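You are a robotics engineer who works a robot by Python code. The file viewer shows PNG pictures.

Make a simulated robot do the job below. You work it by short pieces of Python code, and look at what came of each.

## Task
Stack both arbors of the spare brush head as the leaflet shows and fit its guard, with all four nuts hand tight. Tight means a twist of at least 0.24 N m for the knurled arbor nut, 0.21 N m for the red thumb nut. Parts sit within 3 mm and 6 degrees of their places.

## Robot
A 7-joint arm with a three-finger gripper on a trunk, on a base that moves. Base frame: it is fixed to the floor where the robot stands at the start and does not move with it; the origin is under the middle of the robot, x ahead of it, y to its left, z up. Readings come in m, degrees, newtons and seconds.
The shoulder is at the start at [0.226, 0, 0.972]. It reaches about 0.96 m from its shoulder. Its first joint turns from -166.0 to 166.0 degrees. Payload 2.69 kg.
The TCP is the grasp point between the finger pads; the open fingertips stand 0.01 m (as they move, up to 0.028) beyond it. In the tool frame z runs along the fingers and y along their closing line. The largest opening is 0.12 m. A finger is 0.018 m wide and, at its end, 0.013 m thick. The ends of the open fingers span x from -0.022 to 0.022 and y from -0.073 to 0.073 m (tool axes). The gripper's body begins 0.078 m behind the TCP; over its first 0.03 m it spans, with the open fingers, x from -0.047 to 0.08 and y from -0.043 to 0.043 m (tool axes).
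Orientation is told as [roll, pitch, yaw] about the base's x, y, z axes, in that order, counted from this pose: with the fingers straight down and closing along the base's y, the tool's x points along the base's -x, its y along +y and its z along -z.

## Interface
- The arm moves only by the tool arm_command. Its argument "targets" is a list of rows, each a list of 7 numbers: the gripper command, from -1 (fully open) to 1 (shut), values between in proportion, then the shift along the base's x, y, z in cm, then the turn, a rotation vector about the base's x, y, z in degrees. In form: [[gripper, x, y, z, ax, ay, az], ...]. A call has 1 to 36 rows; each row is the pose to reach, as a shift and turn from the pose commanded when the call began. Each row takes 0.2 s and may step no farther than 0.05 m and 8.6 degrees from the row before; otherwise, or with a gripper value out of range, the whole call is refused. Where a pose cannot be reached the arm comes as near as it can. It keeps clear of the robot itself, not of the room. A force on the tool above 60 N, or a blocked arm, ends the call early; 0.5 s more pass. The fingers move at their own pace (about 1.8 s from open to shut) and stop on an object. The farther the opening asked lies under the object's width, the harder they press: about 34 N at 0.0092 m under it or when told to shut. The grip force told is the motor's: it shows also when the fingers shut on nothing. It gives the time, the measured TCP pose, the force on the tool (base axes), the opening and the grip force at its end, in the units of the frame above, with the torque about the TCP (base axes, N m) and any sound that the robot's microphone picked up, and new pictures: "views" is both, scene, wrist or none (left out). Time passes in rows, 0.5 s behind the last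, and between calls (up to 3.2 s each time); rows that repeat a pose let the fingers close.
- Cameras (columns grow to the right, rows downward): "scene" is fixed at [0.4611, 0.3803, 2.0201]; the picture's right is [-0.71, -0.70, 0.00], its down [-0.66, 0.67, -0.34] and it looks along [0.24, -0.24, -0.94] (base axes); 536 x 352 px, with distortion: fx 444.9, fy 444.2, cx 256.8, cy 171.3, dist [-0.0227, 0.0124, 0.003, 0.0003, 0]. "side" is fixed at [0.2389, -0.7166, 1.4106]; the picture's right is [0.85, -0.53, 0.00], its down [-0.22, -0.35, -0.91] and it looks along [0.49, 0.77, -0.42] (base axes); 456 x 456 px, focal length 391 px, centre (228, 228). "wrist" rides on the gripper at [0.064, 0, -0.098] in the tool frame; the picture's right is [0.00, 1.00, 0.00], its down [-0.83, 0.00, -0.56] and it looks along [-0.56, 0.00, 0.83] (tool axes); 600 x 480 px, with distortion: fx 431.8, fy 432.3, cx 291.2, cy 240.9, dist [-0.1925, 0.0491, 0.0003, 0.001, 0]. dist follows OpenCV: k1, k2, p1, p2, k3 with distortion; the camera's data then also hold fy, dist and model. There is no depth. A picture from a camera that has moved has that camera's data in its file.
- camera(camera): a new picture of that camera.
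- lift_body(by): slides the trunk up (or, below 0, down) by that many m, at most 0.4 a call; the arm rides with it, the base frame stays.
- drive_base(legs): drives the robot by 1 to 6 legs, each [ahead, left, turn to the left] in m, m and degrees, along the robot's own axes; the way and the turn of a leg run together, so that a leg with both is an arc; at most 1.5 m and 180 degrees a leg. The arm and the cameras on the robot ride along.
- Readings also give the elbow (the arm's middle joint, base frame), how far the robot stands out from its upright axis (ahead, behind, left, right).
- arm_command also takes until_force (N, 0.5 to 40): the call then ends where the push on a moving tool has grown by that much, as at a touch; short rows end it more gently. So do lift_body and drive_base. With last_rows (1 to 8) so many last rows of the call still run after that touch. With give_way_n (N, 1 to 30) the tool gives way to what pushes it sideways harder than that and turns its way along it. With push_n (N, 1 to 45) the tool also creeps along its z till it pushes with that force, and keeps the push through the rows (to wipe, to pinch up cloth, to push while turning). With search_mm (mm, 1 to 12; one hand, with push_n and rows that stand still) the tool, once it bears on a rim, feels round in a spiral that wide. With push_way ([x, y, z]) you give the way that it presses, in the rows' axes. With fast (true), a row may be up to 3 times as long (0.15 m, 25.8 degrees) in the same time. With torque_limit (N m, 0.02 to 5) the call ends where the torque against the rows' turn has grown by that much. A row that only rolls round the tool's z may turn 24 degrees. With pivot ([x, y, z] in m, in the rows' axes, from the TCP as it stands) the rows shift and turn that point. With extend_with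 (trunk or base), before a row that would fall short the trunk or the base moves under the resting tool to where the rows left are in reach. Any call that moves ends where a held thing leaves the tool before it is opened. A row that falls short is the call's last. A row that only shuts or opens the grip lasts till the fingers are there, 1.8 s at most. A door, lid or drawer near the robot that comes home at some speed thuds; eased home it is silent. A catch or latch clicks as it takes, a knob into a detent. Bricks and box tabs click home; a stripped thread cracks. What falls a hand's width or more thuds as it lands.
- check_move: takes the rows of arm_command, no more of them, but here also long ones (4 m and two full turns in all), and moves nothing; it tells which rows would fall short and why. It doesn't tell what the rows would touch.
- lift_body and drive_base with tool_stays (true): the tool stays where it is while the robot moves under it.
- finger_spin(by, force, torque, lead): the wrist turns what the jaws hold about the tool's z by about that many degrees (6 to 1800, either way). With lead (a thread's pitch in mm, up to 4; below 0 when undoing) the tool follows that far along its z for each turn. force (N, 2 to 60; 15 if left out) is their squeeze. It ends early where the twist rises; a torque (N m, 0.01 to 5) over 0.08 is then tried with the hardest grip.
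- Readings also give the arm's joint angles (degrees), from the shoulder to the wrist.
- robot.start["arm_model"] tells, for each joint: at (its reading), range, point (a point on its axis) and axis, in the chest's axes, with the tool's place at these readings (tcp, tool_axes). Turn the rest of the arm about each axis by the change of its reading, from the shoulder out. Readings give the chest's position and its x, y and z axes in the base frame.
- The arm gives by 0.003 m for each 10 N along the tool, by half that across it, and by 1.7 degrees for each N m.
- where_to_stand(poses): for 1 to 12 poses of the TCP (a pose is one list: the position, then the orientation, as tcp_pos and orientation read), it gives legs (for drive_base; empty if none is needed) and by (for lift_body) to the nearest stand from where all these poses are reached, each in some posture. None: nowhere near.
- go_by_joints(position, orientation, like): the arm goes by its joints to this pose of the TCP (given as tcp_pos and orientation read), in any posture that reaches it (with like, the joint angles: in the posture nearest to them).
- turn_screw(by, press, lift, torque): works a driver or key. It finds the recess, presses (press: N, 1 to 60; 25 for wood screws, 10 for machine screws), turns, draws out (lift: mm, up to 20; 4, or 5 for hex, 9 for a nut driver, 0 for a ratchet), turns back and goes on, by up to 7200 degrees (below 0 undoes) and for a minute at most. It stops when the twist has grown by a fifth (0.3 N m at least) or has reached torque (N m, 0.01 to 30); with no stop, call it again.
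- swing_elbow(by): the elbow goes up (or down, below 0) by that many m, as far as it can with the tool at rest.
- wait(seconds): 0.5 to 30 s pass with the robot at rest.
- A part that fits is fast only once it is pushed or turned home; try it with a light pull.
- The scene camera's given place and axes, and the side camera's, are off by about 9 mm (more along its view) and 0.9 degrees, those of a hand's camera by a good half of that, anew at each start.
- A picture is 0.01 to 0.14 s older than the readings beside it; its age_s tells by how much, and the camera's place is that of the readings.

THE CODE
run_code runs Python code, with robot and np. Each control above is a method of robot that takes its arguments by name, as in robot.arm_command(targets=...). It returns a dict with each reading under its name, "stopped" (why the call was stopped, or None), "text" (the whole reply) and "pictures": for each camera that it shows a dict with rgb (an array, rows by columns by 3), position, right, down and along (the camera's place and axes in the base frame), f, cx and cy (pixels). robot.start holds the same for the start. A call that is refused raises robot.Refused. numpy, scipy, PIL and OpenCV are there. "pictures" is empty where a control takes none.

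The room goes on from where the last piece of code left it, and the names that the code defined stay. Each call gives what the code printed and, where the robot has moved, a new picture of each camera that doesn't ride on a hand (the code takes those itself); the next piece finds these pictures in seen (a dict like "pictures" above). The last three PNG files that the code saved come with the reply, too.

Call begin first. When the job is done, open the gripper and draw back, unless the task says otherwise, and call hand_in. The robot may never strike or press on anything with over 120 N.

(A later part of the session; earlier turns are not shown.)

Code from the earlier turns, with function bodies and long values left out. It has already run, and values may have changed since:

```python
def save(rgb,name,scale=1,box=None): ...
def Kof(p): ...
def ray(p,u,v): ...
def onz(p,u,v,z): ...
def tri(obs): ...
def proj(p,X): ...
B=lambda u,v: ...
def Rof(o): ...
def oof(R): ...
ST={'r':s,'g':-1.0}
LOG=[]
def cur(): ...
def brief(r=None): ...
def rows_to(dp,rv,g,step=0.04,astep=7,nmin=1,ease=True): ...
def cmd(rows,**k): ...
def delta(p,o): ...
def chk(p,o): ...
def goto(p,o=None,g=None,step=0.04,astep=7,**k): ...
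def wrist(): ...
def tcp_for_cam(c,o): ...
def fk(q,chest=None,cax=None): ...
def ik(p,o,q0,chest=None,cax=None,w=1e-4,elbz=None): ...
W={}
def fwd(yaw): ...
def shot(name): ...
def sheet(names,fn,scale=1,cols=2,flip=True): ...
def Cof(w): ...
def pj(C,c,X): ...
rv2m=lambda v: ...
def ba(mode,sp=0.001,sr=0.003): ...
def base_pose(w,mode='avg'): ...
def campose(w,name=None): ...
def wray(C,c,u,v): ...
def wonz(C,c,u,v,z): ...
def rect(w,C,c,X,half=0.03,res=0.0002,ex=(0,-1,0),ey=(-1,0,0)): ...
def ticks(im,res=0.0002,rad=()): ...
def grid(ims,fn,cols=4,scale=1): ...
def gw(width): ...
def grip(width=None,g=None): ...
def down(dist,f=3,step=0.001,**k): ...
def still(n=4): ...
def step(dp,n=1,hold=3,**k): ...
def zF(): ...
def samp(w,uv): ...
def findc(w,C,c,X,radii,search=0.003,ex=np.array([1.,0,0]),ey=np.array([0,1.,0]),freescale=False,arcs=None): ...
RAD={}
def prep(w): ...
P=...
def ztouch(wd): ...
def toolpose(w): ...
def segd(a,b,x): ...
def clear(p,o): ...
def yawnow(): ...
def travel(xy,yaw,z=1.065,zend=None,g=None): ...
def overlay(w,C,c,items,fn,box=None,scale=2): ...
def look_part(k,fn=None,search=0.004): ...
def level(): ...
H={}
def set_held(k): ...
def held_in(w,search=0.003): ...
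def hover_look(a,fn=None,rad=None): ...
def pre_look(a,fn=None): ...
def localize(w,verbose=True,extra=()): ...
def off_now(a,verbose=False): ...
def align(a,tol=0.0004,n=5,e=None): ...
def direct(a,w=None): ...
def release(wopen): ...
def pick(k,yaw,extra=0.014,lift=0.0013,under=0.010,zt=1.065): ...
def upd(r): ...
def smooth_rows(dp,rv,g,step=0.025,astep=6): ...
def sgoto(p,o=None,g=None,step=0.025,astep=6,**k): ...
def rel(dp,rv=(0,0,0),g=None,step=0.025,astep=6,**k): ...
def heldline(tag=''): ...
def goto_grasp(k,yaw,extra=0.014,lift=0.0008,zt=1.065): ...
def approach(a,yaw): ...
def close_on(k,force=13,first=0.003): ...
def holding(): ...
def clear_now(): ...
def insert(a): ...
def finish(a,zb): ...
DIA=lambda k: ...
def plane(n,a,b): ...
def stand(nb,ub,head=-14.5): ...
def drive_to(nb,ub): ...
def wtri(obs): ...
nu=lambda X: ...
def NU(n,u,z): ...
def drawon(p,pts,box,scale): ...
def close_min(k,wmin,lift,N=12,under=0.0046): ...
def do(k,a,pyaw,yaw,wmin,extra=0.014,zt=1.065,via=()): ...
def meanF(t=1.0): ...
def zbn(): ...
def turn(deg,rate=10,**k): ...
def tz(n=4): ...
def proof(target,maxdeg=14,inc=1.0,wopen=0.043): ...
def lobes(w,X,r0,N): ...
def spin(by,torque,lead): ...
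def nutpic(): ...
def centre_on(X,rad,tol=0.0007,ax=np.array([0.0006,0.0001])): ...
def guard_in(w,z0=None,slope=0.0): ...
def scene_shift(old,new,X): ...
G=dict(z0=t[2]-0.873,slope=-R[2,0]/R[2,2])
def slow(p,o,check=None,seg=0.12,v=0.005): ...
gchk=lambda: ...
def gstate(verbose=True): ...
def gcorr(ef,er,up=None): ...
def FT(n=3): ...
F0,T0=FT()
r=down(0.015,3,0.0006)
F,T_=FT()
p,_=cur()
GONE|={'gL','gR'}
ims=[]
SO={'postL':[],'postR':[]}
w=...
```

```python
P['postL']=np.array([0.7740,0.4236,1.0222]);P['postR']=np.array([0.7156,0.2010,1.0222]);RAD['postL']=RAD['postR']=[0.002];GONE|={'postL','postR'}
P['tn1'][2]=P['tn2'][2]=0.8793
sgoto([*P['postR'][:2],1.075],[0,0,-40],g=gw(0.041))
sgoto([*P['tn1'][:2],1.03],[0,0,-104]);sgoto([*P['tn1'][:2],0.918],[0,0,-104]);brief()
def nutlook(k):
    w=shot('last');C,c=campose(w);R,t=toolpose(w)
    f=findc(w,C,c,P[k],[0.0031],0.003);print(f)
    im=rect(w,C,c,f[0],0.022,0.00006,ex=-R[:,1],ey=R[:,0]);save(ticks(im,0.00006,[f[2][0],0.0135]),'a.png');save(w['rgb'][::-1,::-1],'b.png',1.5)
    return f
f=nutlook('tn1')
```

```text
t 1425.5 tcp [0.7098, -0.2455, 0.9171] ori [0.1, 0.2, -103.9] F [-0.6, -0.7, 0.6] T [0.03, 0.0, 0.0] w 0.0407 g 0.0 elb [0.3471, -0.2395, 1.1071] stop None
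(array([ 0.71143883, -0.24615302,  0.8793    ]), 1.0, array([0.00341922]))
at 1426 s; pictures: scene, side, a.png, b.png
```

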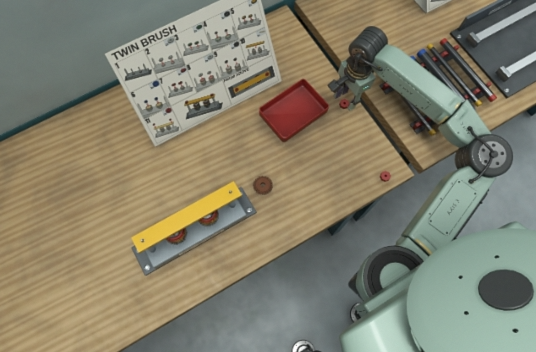

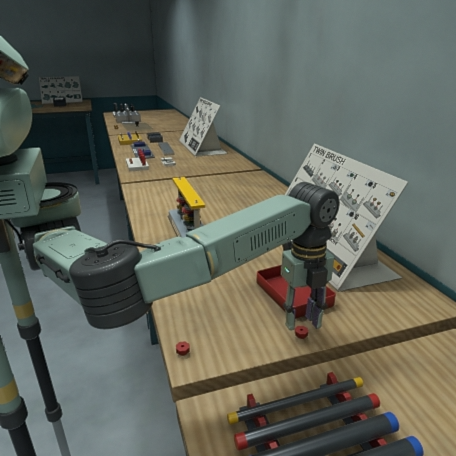

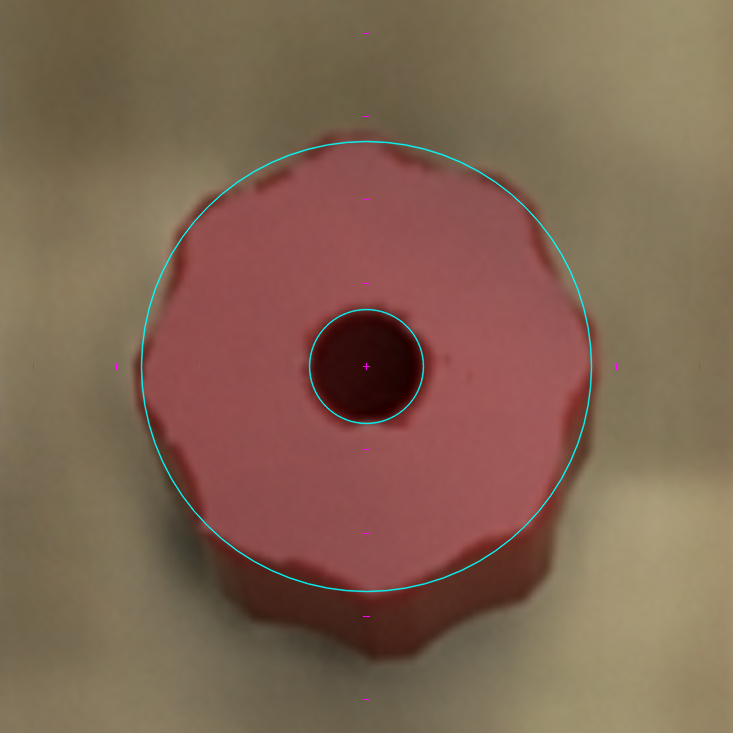

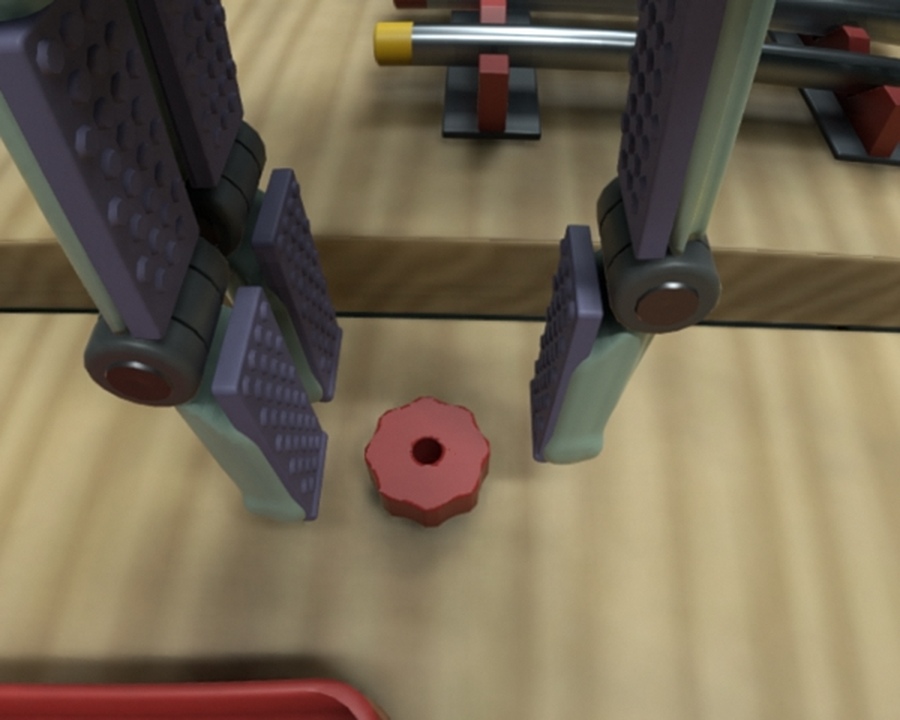

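```python
RAD['tn1']=RAD['tn2']=[0.0034];P['tn1'][:2]=[0.7114,-0.2465]
goto_grasp('tn1',-123.5,lift=0.003,zt=0.912)
i0=close_on('tn1',force=13,first=0.0048);holding()
rel([0,0,0.006],step=0.003);i1=heldline('lifted');holding()
p,_=cur();slow(np.array([p[0],p[1],0.935]),[0,0,-123.5],heldline)
slow(NU(0.775,0.25,0.935),[0,0,-5],heldline)
slow(NU(0.775,0.60,0.935),[0,0,-5],heldline);print(clear_now(),ST['r']['joint angles'])
```

```text
tn1 seen [ 0.7124 -0.246   0.8793] q 0.85 r [3.4] rel tool mm [ -0.6  -0.  -32. ]
tn1 seen [ 0.7121 -0.2466  0.8793] q 0.88 r [3.4] rel tool mm [ -0.7   0.3 -23.4]
touch True (0.8885, np.float64(0.8888), [-0.6, -0.3, 0.1])
tn1 seen [ 0.7126 -0.2463  0.8793] q 0.81 r [3.4] rel tool mm [  0.9  -0.6 -11.7]
first close 0.0272 15.6
zbot 0.0274
closed held [ 0.26 -0.05 11.6 ] 0.72 [3.58] w 0.0272 g 15.8 F [1.5, 0.0, 1.4]
lifted held [ 0.25 -0.05 11.6 ] 0.71 [3.57] w 0.0272 g 15.5 F [0.6, 0.7, 0.1]
 held [ 0.3  -0.03 11.6 ] 0.72 [3.6] w 0.0272 g 15.3 F [-0.2, -0.1, -1.3]
 held [ 0.21  0.11 11.6 ] 1.0 [3.35] w 0.0272 g 15.4 F [0.2, 0.7, 0.0]
 held [ 1.81 -0.02 11.6 ] 1.0 [3.24] w 0.0267 g 14.6 F [0.2, -0.4, -0.1]
 held [1.81e+00 1.00e-02 1.16e+01] 0.94 [3.3] w 0.0267 g 15.6 F [0.7, 0.5, -0.6]
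 held [ 1.81e+00 -1.00e-02  1.16e+01] 0.97 [3.26] w 0.0267 g 15.1 F [0.4, -0.3, -0.2]
 held [ 1.81e+00 -1.00e-02  1.16e+01] 0.96 [3.28] w 0.0267 g 15.0 F [0.1, -0.2, -0.6]
 held [ 1.82  0.02 11.6 ] 1.0 [3.26] w 0.0267 g 15.5 F [-1.2, -0.6, -0.4]
0.058 [-6.5, 102.2, -86.7, 64.0, -80.2, 97.9, -117.8]
at 1487 s; pictures: scene, side
```

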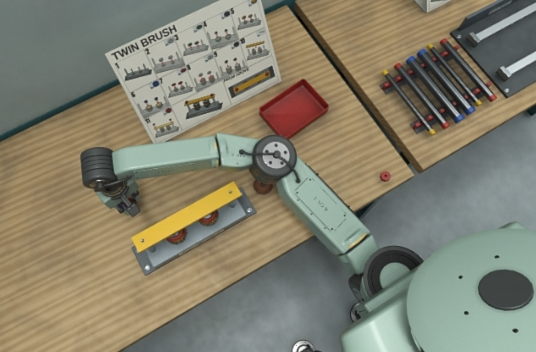

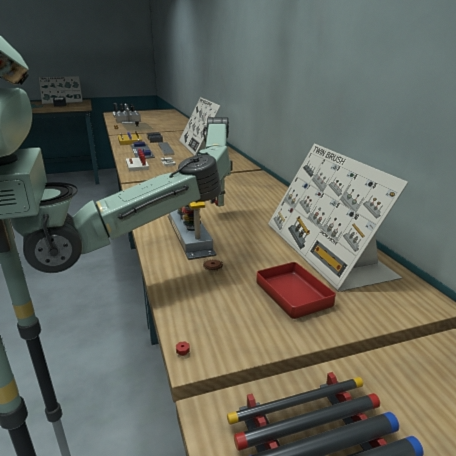

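```python
def regrip(k):
    p,_=cur();sgoto([p[0],p[1],0.905],[0,0,yawnow()],step=0.005)
    r=down(0.02,2.5,0.0006);print('set down at',zbn(),r['stopped'] is not None);assert r['stopped']
    grip(0.039);w=shot('last');R,t=toolpose(w);P[k]=np.array([t[0],t[1],0.8793]);f,d=look_part(k);P[k]=f[0]
    step([0,0,0.003],hold=0)
    ax=R[:,:2]@np.array([0.0006,0.0001]);step([d[0]-ax[0],d[1]-ax[1],0],hold=1)
    r=down(0.014,3,0.0007);print('touch',zF());assert r['stopped'];step([0,0,0.0028],hold=1)
    i0=close_on(k,force=13,first=0.0048);holding()
    rel([0,0,0.005],step=0.003);return heldline('lifted')
print(clear([*cur()[0][:2],0.888],[0,0,-5]))
sgoto([*cur()[0][:2],0.935])
r=upd(robot.swing_elbow(by=0.03));print(r['elbow'],clear_now());holding();heldline()
i1=regrip('tn1');print(clear_now());save(W['last']['rgb'][::-1,::-1],'a.png',1.5)
```

```text
(np.float64(0.036), array([  -6.,   99.,  -89.,   66.,  -82.,   94., -117.]), np.float64(0.0), array([0.682, 0.099, 1.091]))
[0.669, 0.1073, 1.1399] 0.078
 held [1.82e+00 1.00e-02 1.16e+01] 1.0 [3.26] w 0.0267 g 14.9 F [-0.2, -0.2, -0.5]
set down at 0.8654 True
tn1 seen [0.9008 0.3854 0.8793] q 0.69 r [3.4] rel tool mm [ -0.3   0.3 -14. ]
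touch (0.8901, np.float64(0.8883), [-0.4, 0.8, 0.5])
first close 0.0271 14.0
zbot 0.0277
closed held [-1.000e-02  3.200e-01  1.187e+01] 0.67 [3.39] w 0.0271 g 14.1 F [0.2, -0.3, 0.4]
lifted held [-0.04  0.35 11.87] 0.72 [3.35] w 0.0271 g 13.5 F [0.5, 1.0, 0.1]
0.057
at 1506 s; pictures: scene, side, a.png
```

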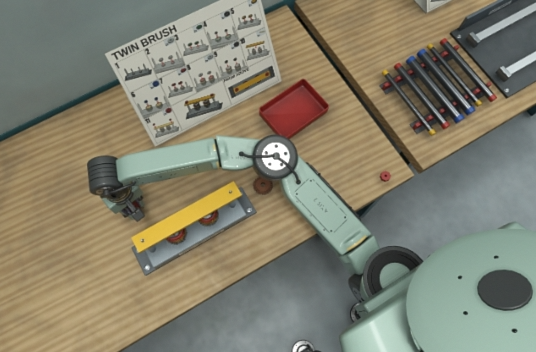

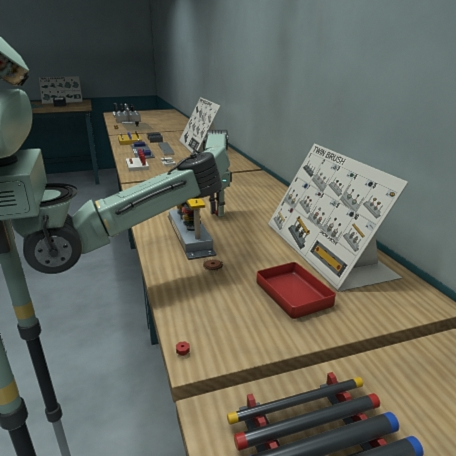

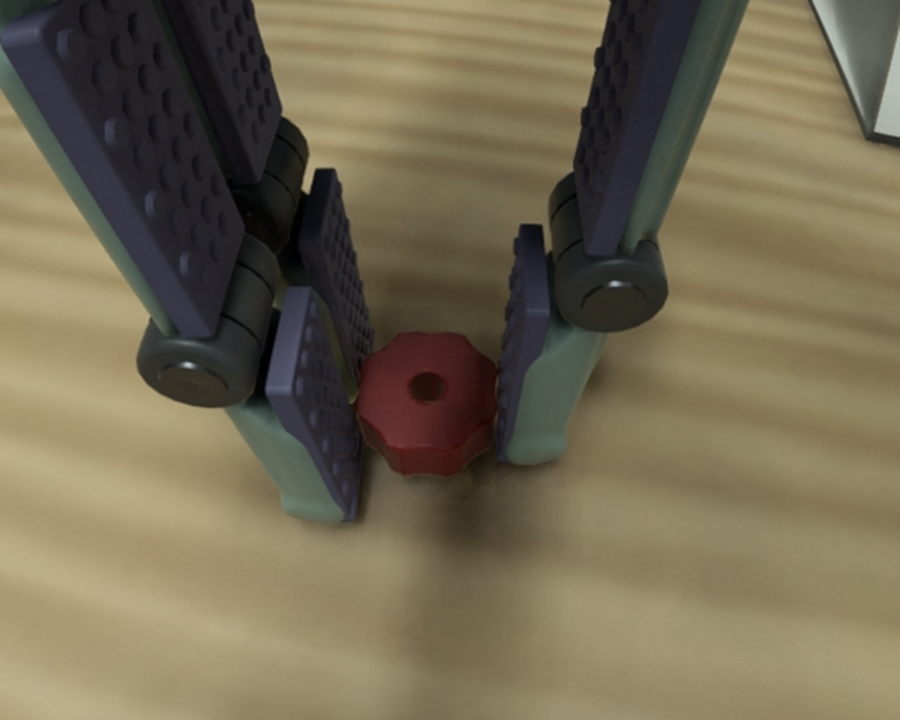

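```python
def to_stud(a,yaw):
    p,_=cur();slow(np.array([p[0],p[1],1.057]),[0,0,yaw],heldline,seg=0.17,v=0.007)
    slow(np.array([*(P[a][:2]+0.018*fwd(yaw)[:2]),1.057]),[0,0,yaw],heldline,seg=0.13)
    d,qa,qh=hover_look(a,'a.png');print(d);assert qa>0.5 and qh>0.5
    rel([d[0],d[1],d[2]+0.003],level(),step=0.004);holding()
    for i in range(5):
        w=shot('last');R,t=toolpose(w);e=P[a]-(t+R@np.array([*H['xy'],H['zbot']]));print(' off',(e*1000).round(2))
        if np.hypot(*e[:2])<0.0006: break
        step([0.7*e[0],0.7*e[1],0],hold=1)
    r=down(0.010,3,0.0005);print(r['stopped'],zbn(),meanF());brief()
    return nutpic()
b=to_stud('postL',-5);save(b,'b.png',4)
```

```text
held [ 0.    0.24 11.87] 0.97 [3.35] w 0.0271 g 13.8 F [-0.1, 0.8, -1.5]
 held [-1.000e-02  2.500e-01  1.187e+01] 1.0 [3.34] w 0.0271 g 13.5 F [-0.9, 0.2, 0.2]
held [-0.   0.3 11.9] q 1.0 [3.3] | tip vs map [0.  0.5 0. ] q 1.0 [1.9]
[-0.01800705  0.00275097 -0.00762047]
 off [-0.16 -0.17 -3.79]
stopped in row 15: the force on the tool changed by as much as was asked; the commanded pose now lies on the row's line, as far along as the tool got 1.0178 [-0.92 -1.83 -0.2 ]
t 1528.7 tcp [0.7735, 0.4227, 1.0457] ori [-0.4, 0.1, -5.1] F [-0.9, -1.8, 0.9] T [-0.03, 0.01, 0.03] w 0.0271 g 13.4 elb [0.6461, 0.0954, 1.1984] stop None
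at 1529 s; pictures: scene, side, a.png, b.png
```

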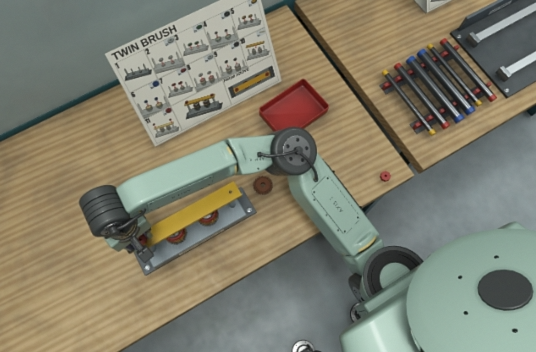

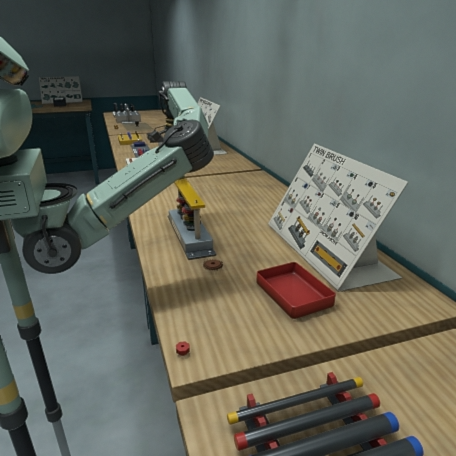

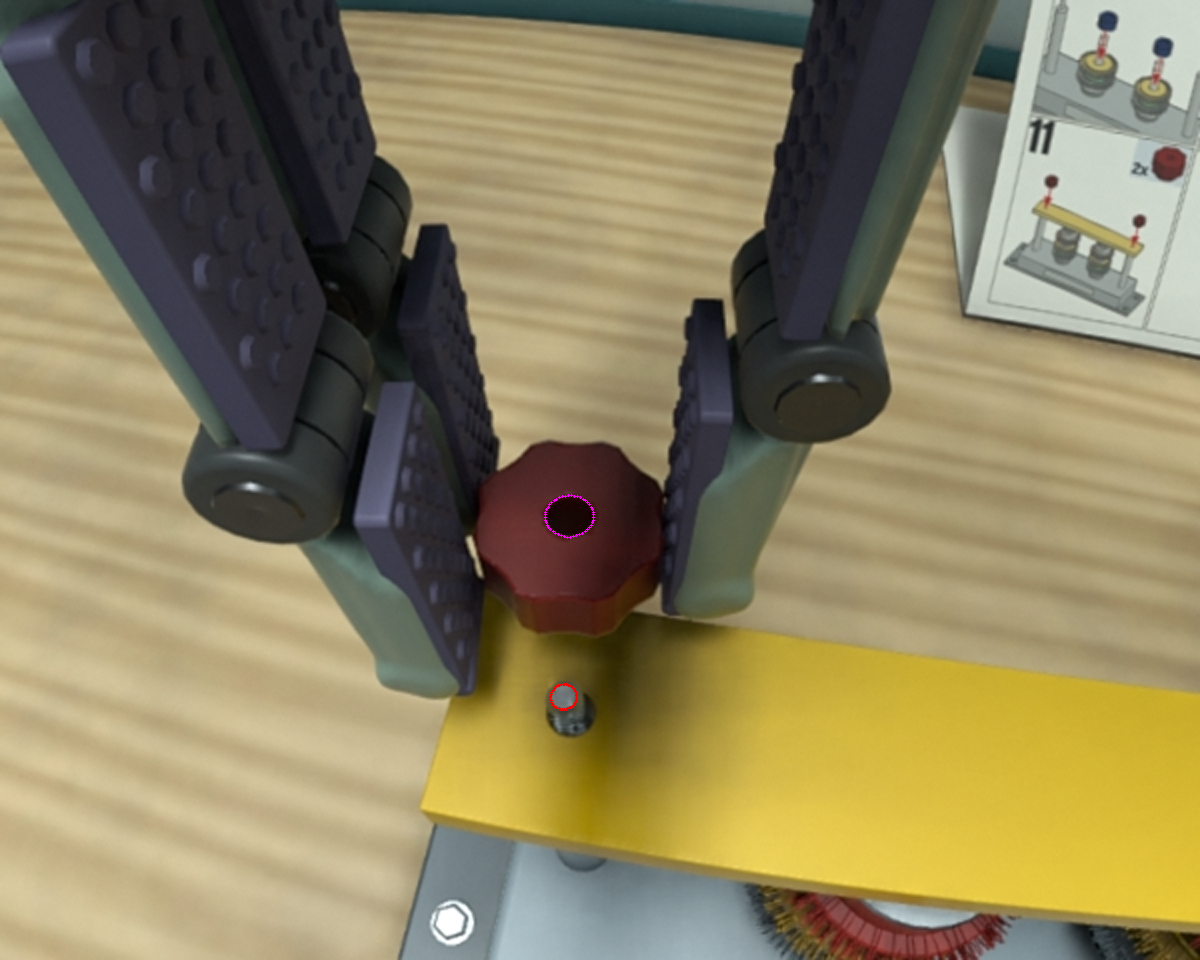

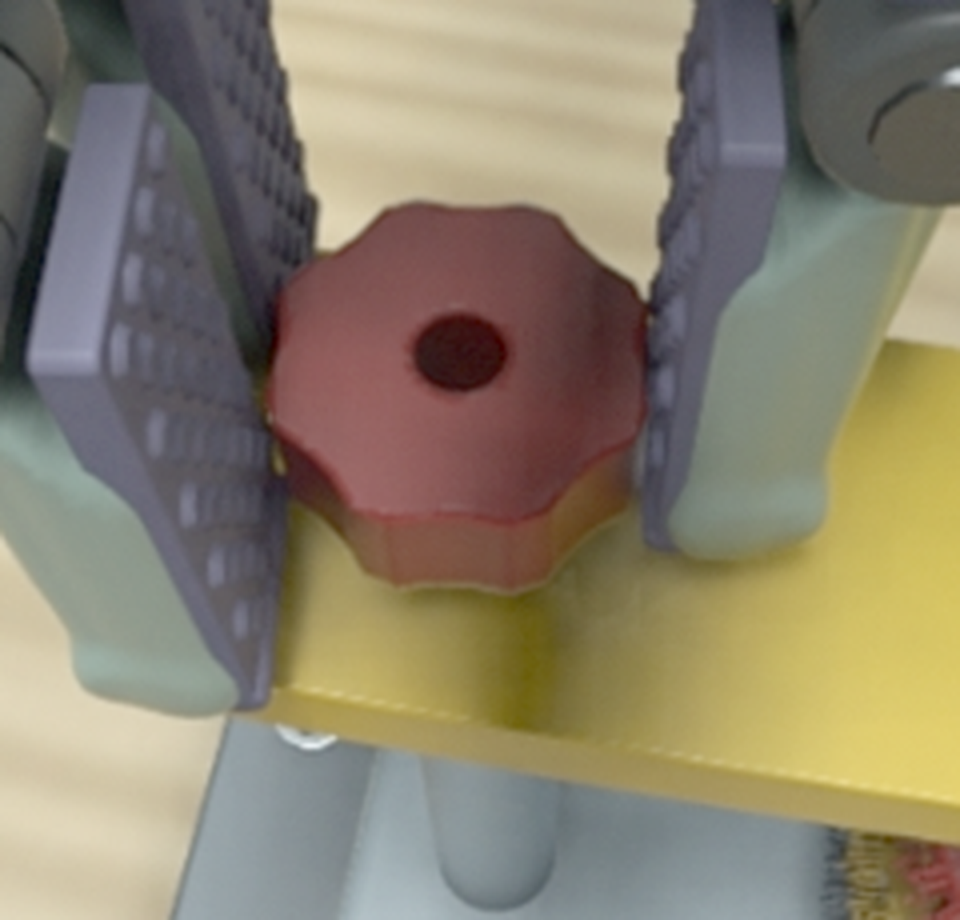

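```python
def start_thread(deg2=180):
    r=turn(60,6,push_n=3,torque_limit=0.15);brief();print(zbn());assert r['stopped'] is None
    r=turn(deg2,8,push_n=3,torque_limit=0.15);brief();print(zbn(),r['joint angles']);assert r['stopped'] is None
    step([0,0,0.001],hold=2);print(meanF(),zbn())
    r=cmd([[ST['g'],0,0,0.04*(i+1),0,0,0] for i in range(7)],until_force=3);print(r['stopped'],r['force'],zbn());F=meanF();print(F)
    return r,F
r,F=start_thread();save(nutpic(),'b.png',4)
```

```text
t 1531.6 tcp [0.7733, 0.4229, 1.0454] ori [0.0, -0.4, -65.1] F [1.3, -1.5, 4.4] T [-0.03, 0.02, 0.02] w 0.0271 g 13.5 elb [0.6305, 0.1006, 1.2284] stop None
1.0179
t 1536.6 tcp [0.774, 0.4237, 1.0432] ori [-0.1, 0.0, 114.7] F [0.9, -2.1, 3.1] T [-0.04, -0.05, 0.04] w 0.0271 g 13.3 elb [0.6212, 0.0982, 1.2398] stop None
1.0166 [-3.8, 125.0, -92.8, 80.3, -55.1, 93.3, 135.0]
[ 1.74 -1.85 -2.03] 1.0168
stopped in row 4: the force on the tool changed by as much as was asked; the commanded pose now lies on the row's line, as far along as the tool got [2.3, -2.6, -1.0] 1.0159
[ 2.22 -2.64 -0.57]
at 1541 s; pictures: scene, side, b.png
```

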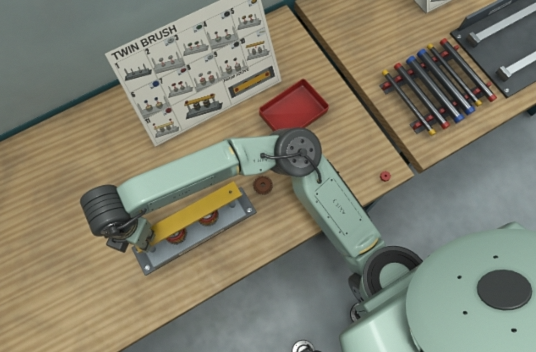

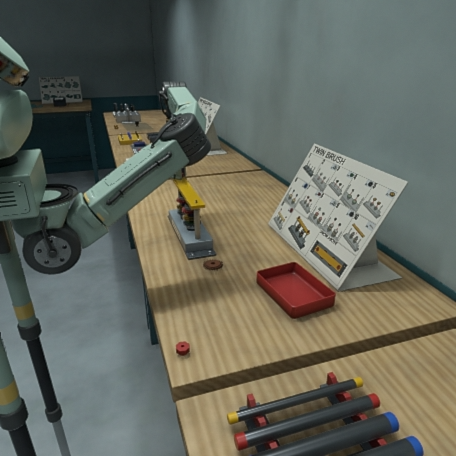

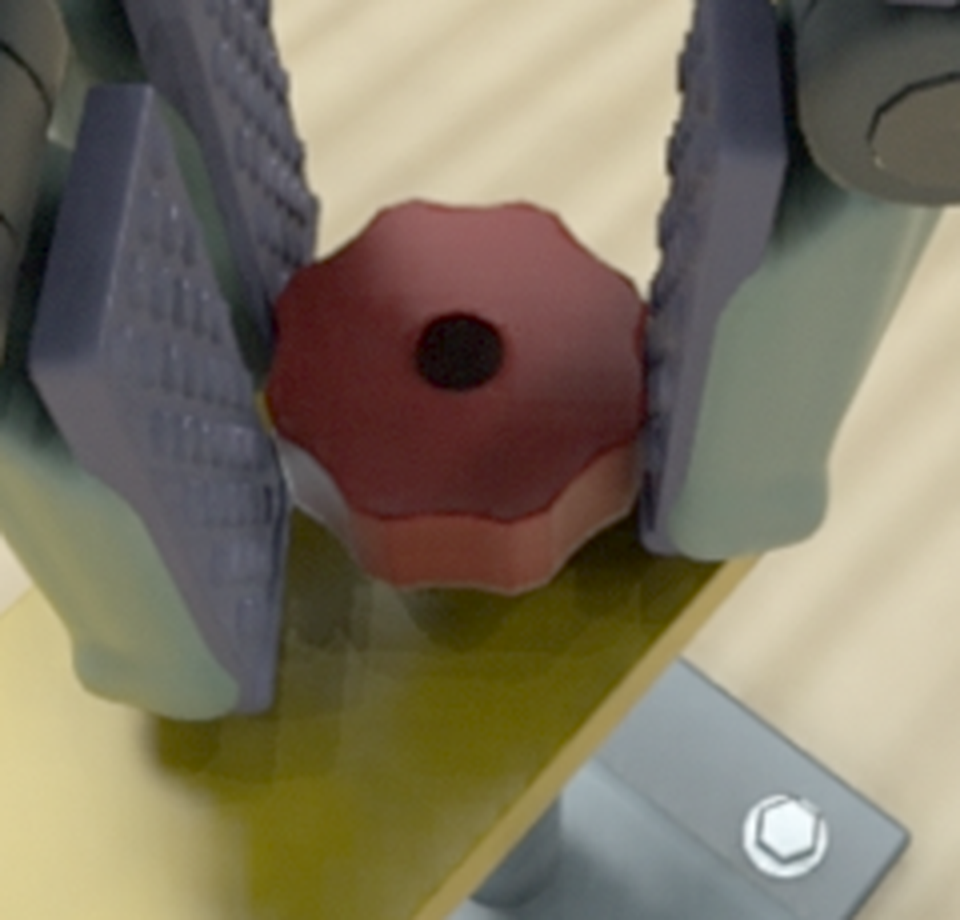

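```python
step([0.0003,-0.0004,0],hold=1);print(meanF(),zbn())
r=spin(1500,0.30,1.0);b0=nutpic();print(r['force']);save(b0,'b.png',4)
```

```text
[ 2.45 -2.61 -0.8 ] 1.0161
['orientation: [-0.3, 0.7, 104.1]', 'width: 0.0405', 'joint angles: [-4.0, 123.7, -91.5, 80.5, -57.2, 94.6, 146.6]', 'fingers rolled: 1090.0', 'strokes: 7'] 1.0151
[0.2, -0.1, -0.6]
at 1609 s; pictures: scene, side, b.png
```

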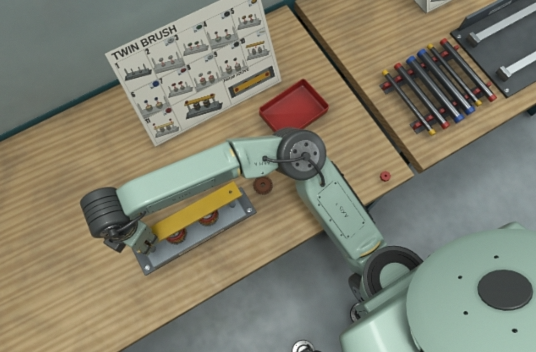

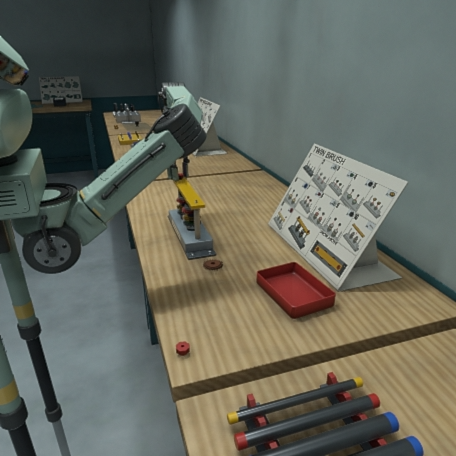

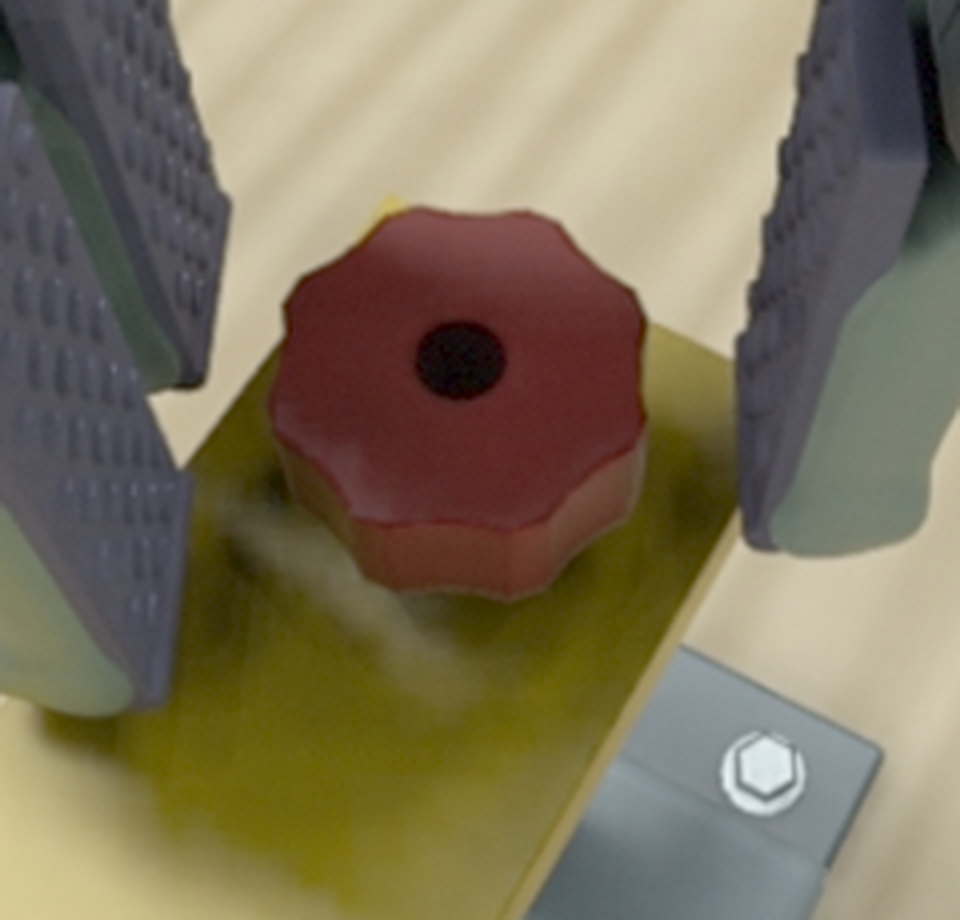

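```python
print(r['text']);print(r['stopped'])
```

```text
time_s: 1608.0
tcp_pos: [0.7746, 0.4232, 1.0427]
orientation: [-0.3, 0.7, 104.1]
force: [0.2, -0.1, -0.6]
mean force: [0.06, -0.2, -0.17]
wrist_torque: [-0.02, 0.04, -0.01]
width: 0.0405
grip_force: 0.0
joint angles: [-4.0, 123.7, -91.5, 80.5, -57.2, 94.6, 146.6]
elbow: [0.628, 0.0975, 1.2351]
trunk travel left (down, up): [-0.61, 0.003]
robot x, y, heading: [0.1047, 0.1766, -14.3]
stands out: [0.635, 0.306, 0.458, 0.306]
chest position: [0.2282, 0.1428, 1.0346]
chest axes: [[0.9682, -0.2502, 0.0], [0.2502, 0.9682, 0.0], [0.0, 0.0, 1.0]]
fingers rolled: 1090.0
strokes: 7
None
at 1609 s; pictures: none, as the robot has not moved
```

```python
r=spin(720,0.30,1.0);b0=nutpic();print(r['stopped']);save(b0,'b.png',4)
```

```text
['orientation: [0.5, 0.6, 174.8]', 'width: 0.0405', 'joint angles: [-4.2, 118.1, -85.0, 80.7, -63.4, 99.1, 79.0]', 'fingers rolled: 109.0', 'strokes: 3', 'stopped: the twist at the wrist rose to the torque asked for'] 1.0143
the twist at the wrist rose to the torque asked for
at 1633 s; pictures: scene, side, b.png
```

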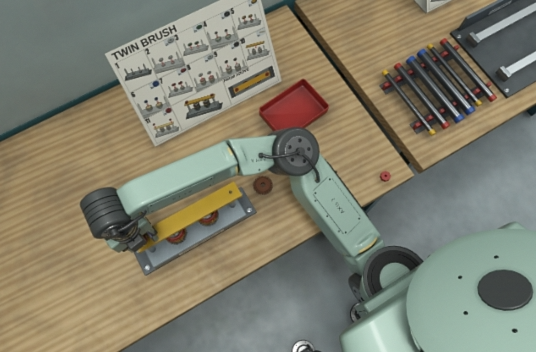

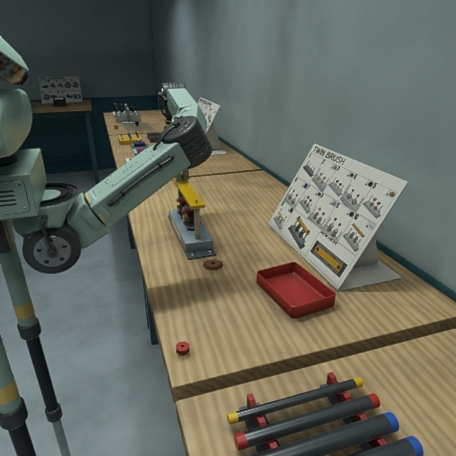

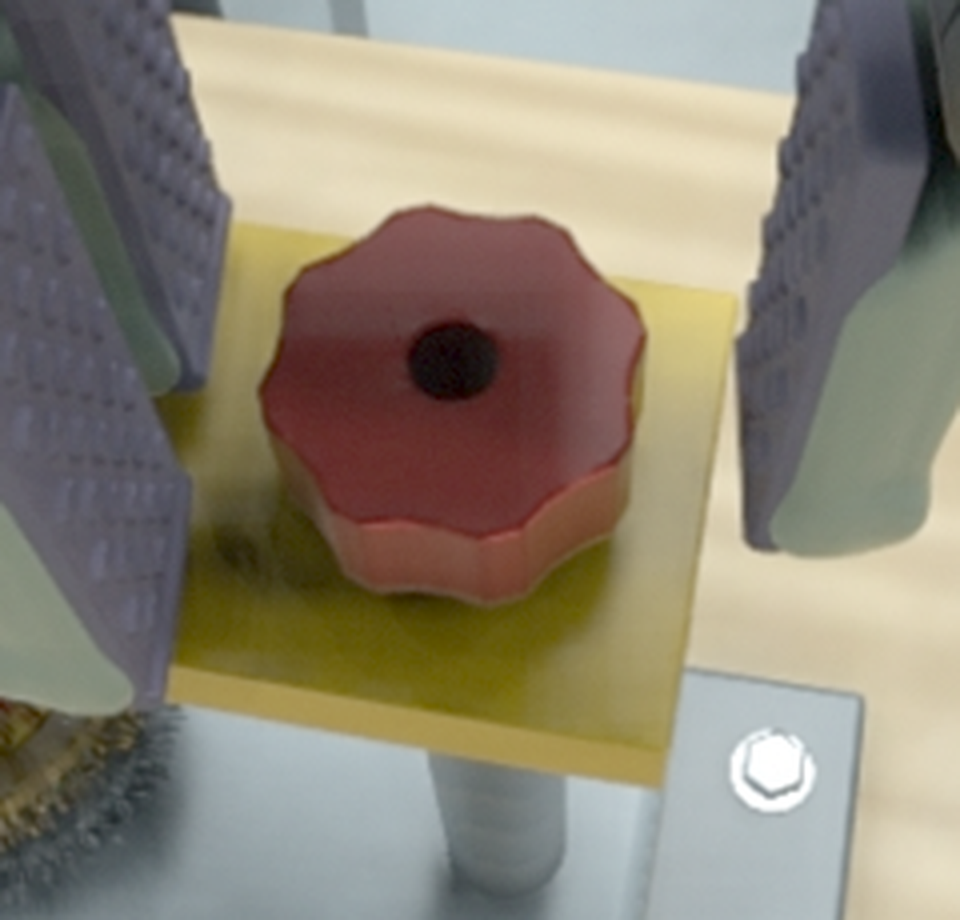

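```python
rel([0,0,0],level())
b0=nutpic();y0=yawnow();proof(0.29,wopen=0.040);b1=nutpic();print(y0,yawnow());grid([b0,b1],'c.png',2,3)
p,_=cur();sgoto([p[0],p[1],1.085]);TN={'postL':zbn()}
sgoto(NU(0.70,0.30,1.085),[0,0,-120],g=gw(0.041))
print(clear([*P['tn2'][:2],0.889],[0,0,-104]))
sgoto(NU(0.58,0.0,1.03),[0,0,-104]);sgoto([*P['tn2'][:2],0.97],[0,0,-104]);sgoto([*P['tn2'][:2],0.918],[0,0,-104]);brief()
f=nutlook('tn2')
```

```text
grip 0.0268 34.3 F [-0.5, -1.7, 1.1] tz open -0.018 closed -0.045 yaw 174.6
  1.0 yaw 173.7 twist 0.198 w 0.0268 F [-1.0, -1.0, 0.6]
  2.0 yaw 172.8 twist 0.163 w 0.0268 F [-0.2, -1.7, 0.6]
  3.0 yaw 171.8 twist 0.155 w 0.0268 F [-0.5, -1.2, -0.3]
  4.0 yaw 170.8 twist 0.2 w 0.0268 F [0.5, -0.1, 0.0]
  5.0 yaw 169.8 twist 0.172 w 0.0268 F [1.0, 0.3, 0.4]
  6.0 yaw 168.7 twist 0.195 w 0.0268 F [0.5, -0.3, 0.4]
  7.0 yaw 167.8 twist 0.208 w 0.0268 F [0.0, -1.6, 0.3]
  8.0 yaw 166.7 twist 0.213 w 0.0268 F [0.5, 0.9, 0.0]
  9.0 yaw 165.7 twist 0.17 w 0.0268 F [1.7, -0.1, 3.6]
  10.0 yaw 164.9 twist 0.188 w 0.0268 F [-0.2, 0.6, -0.2]
  11.0 yaw 163.9 twist 0.232 w 0.0268 F [0.2, 0.1, 0.0]
  12.0 yaw 162.9 twist 0.213 w 0.0268 F [1.1, 0.4, 0.3]
  13.0 yaw 161.9 twist 0.22 w 0.0268 F [0.4, -0.5, 2.9]
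  14.0 yaw 160.9 twist 0.182 w 0.0268 F [0.5, 1.5, 3.5]
held twist 0.06
174.7 160.3
(np.float64(0.34), array([109.,  78., -68., 137., -82., 114., -63.]), np.float64(0.0), array([ 0.158, -0.197,  0.973]))
t 1678.8 tcp [0.4823, -0.1564, 0.9177] ori [-0.4, -0.1, -103.9] F [0.4, 0.7, 0.0] T [0.04, 0.03, 0.0] w 0.0418 g 0.0 elb [0.1259, -0.1719, 1.1133] stop None
(array([ 0.48427185, -0.15669506,  0.8793    ]), 1.0, array([0.00346918]))
at 1679 s; pictures: scene, side, c.png, a.png, b.png
```

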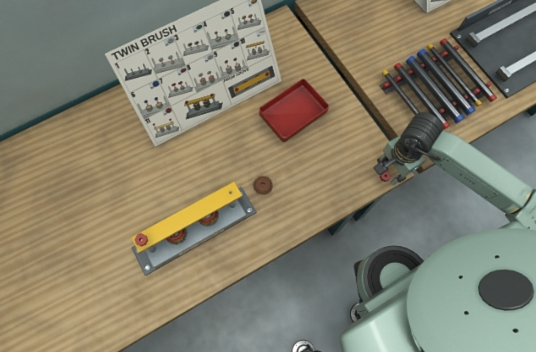

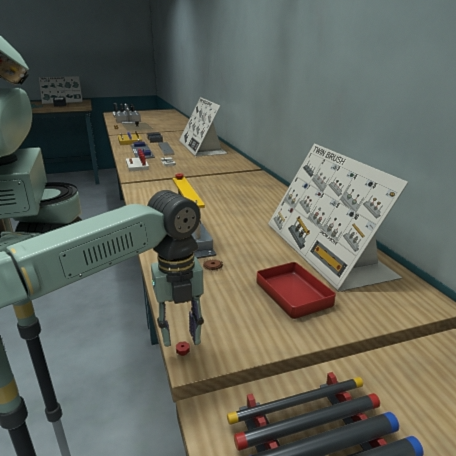

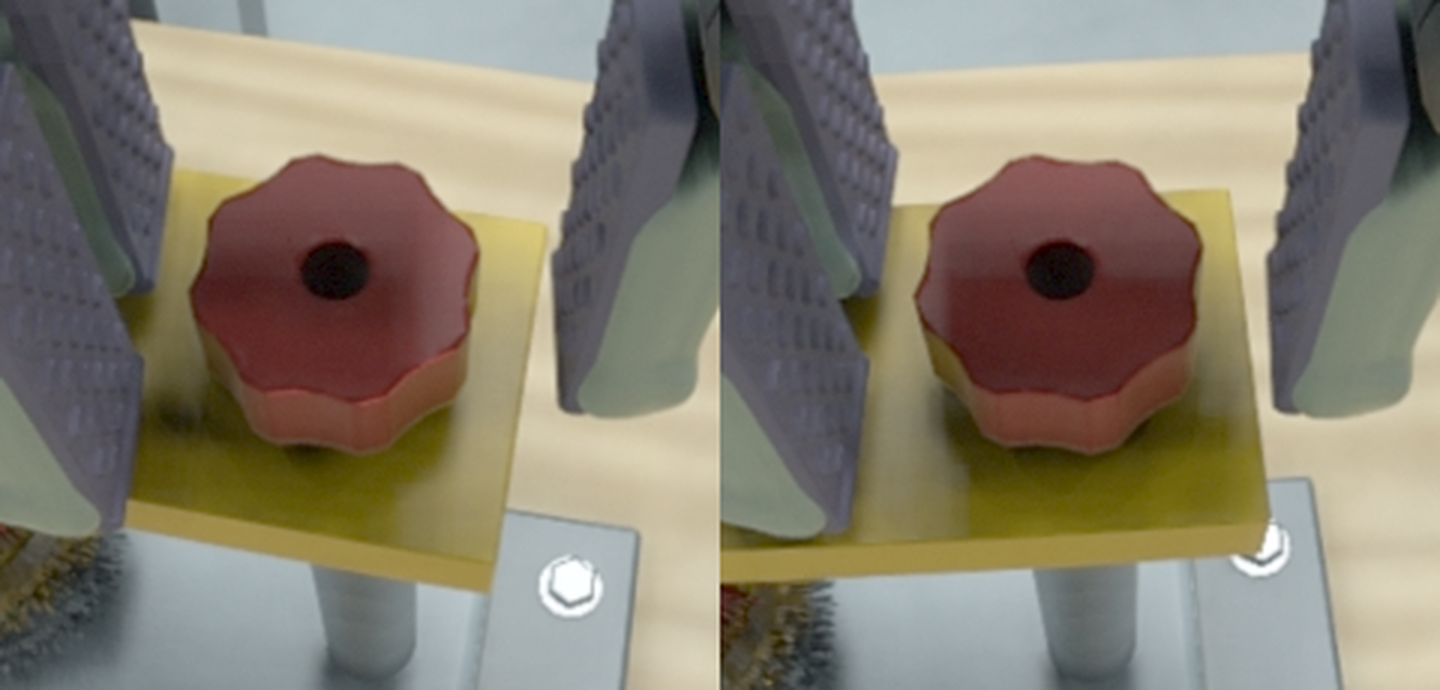

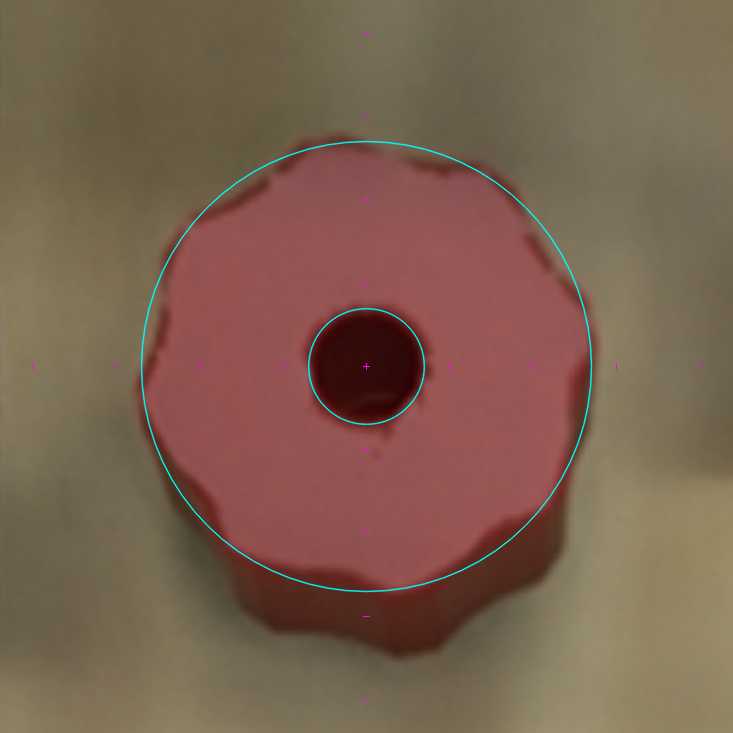

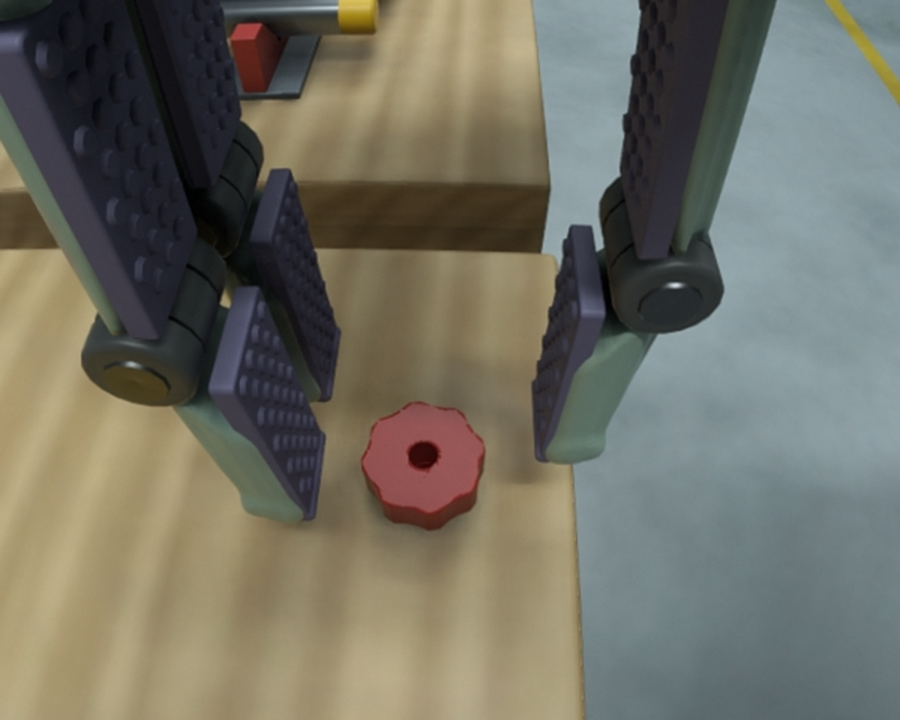

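```python
print([l for t in LOG for l in t.split('\n') if any(x in l.lower() for x in('sound','crack','heard','microphone'))])
P['tn2'][:2]=[0.4842,-0.157]
goto_grasp('tn2',-117,lift=0.0028,zt=0.912)
i0=close_on('tn2',force=13,first=0.0048);holding()
rel([0,0,0.005],step=0.003);i1=heldline('lifted');holding()
p,_=cur();slow(NU(0.62,0.05,0.898),[0,0,-117],heldline,seg=0.15)
slow(NU(0.665,0.15,0.898),[0,0,-70],heldline,seg=0.15)
slow(NU(0.68,0.19,0.925),[0,0,-40],heldline,seg=0.15)
slow(NU(0.775,0.25,0.925),[0,0,-10],heldline,seg=0.15)
slow(NU(0.775,0.372,0.91),[0,0,-10],heldline,seg=0.15);print(clear_now(),ST['r']['joint angles'])
```

```text
[]
tn2 seen [ 0.4855 -0.1568  0.8793] q 0.99 r [3.5] rel tool mm [  0.    0.7 -31.9]
tn2 seen [ 0.4842 -0.1571  0.8793] q 0.94 r [3.5] rel tool mm [ -0.3   0.3 -24.3]
touch True (0.8883, np.float64(0.8881), [-0.5, -0.1, 0.3])
tn2 seen [ 0.4845 -0.157   0.8793] q 0.97 r [3.5] rel tool mm [ -0.   -0.4 -11.7]
first close 0.027 16.0
zbot 0.0274
closed held [-0.4   0.1  11.61] 0.86 [3.54] w 0.027 g 16.1 F [-0.6, -0.8, -0.4]
lifted held [-0.4   0.1  11.61] 0.82 [3.51] w 0.027 g 16.4 F [-0.6, -0.2, 0.1]
 held [-0.22  0.04 11.61] 0.82 [3.79] w 0.027 g 15.5 F [0.0, -0.2, 0.6]
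 held [-0.39  0.11 11.61] 1.0 [3.35] w 0.027 g 16.7 F [0.2, 0.9, 0.6]
 held [-0.38  0.11 11.61] 0.81 [3.3] w 0.027 g 15.9 F [0.1, -0.4, -1.3]
 held [-0.4   0.1  11.61] 0.81 [3.42] w 0.027 g 16.5 F [0.3, 0.1, 0.8]
 held [-0.38  0.12 11.61] 0.88 [3.38] w 0.027 g 16.6 F [0.2, 0.3, 0.3]
0.117 [29.5, 101.3, -83.9, 96.4, -78.0, 94.6, -116.6]
at 1726 s; pictures: scene, side
```

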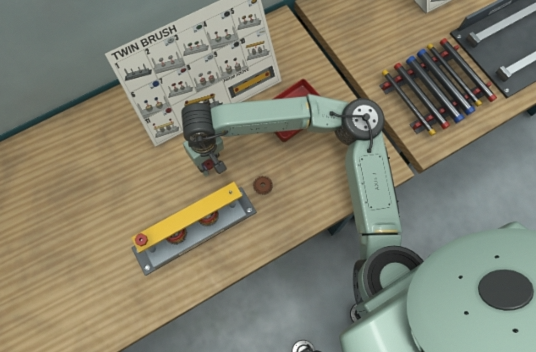

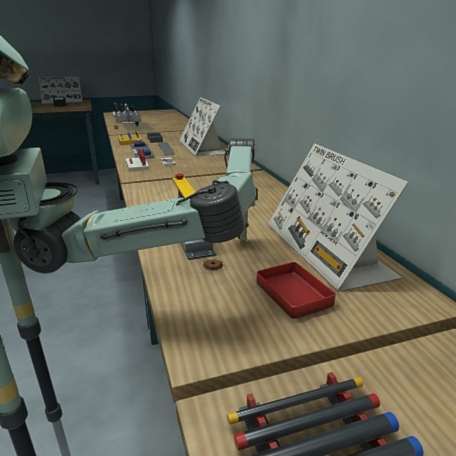

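```python
b=to_stud('postR',-10);save(b,'b.png',4)
```

```text
held [-0.35  0.11 11.61] 0.94 [3.33] w 0.027 g 16.1 F [-0.3, -0.1, 0.1]
 held [-0.37  0.11 11.61] 1.0 [3.32] w 0.027 g 15.7 F [-0.2, 0.8, 0.0]
held [-0.4  0.1 11.6] q 1.0 [3.3] | tip vs map [-1.2  0.2  0. ] q 1.0 [2.]
[-0.01980917  0.00453392 -0.00773509]
 off [ 1.53  0.04 -3.47]
 off [ 0.19 -0.78 -2.77]
 off [-0.28  0.13 -2.96]
stopped in row 15: the force on the tool changed by as much as was asked; the commanded pose now lies on the row's line, as far along as the tool got 1.0178 [-1.05 -0.41  0.14]
t 1750.4 tcp [0.7137, 0.2002, 1.045] ori [0.0, -0.1, -10.4] F [-1.2, 0.0, 0.1] T [-0.04, 0.04, 0.0] w 0.027 g 15.2 elb [0.5582, -0.1123, 1.189] stop None
at 1751 s; pictures: scene, side, a.png, b.png
```

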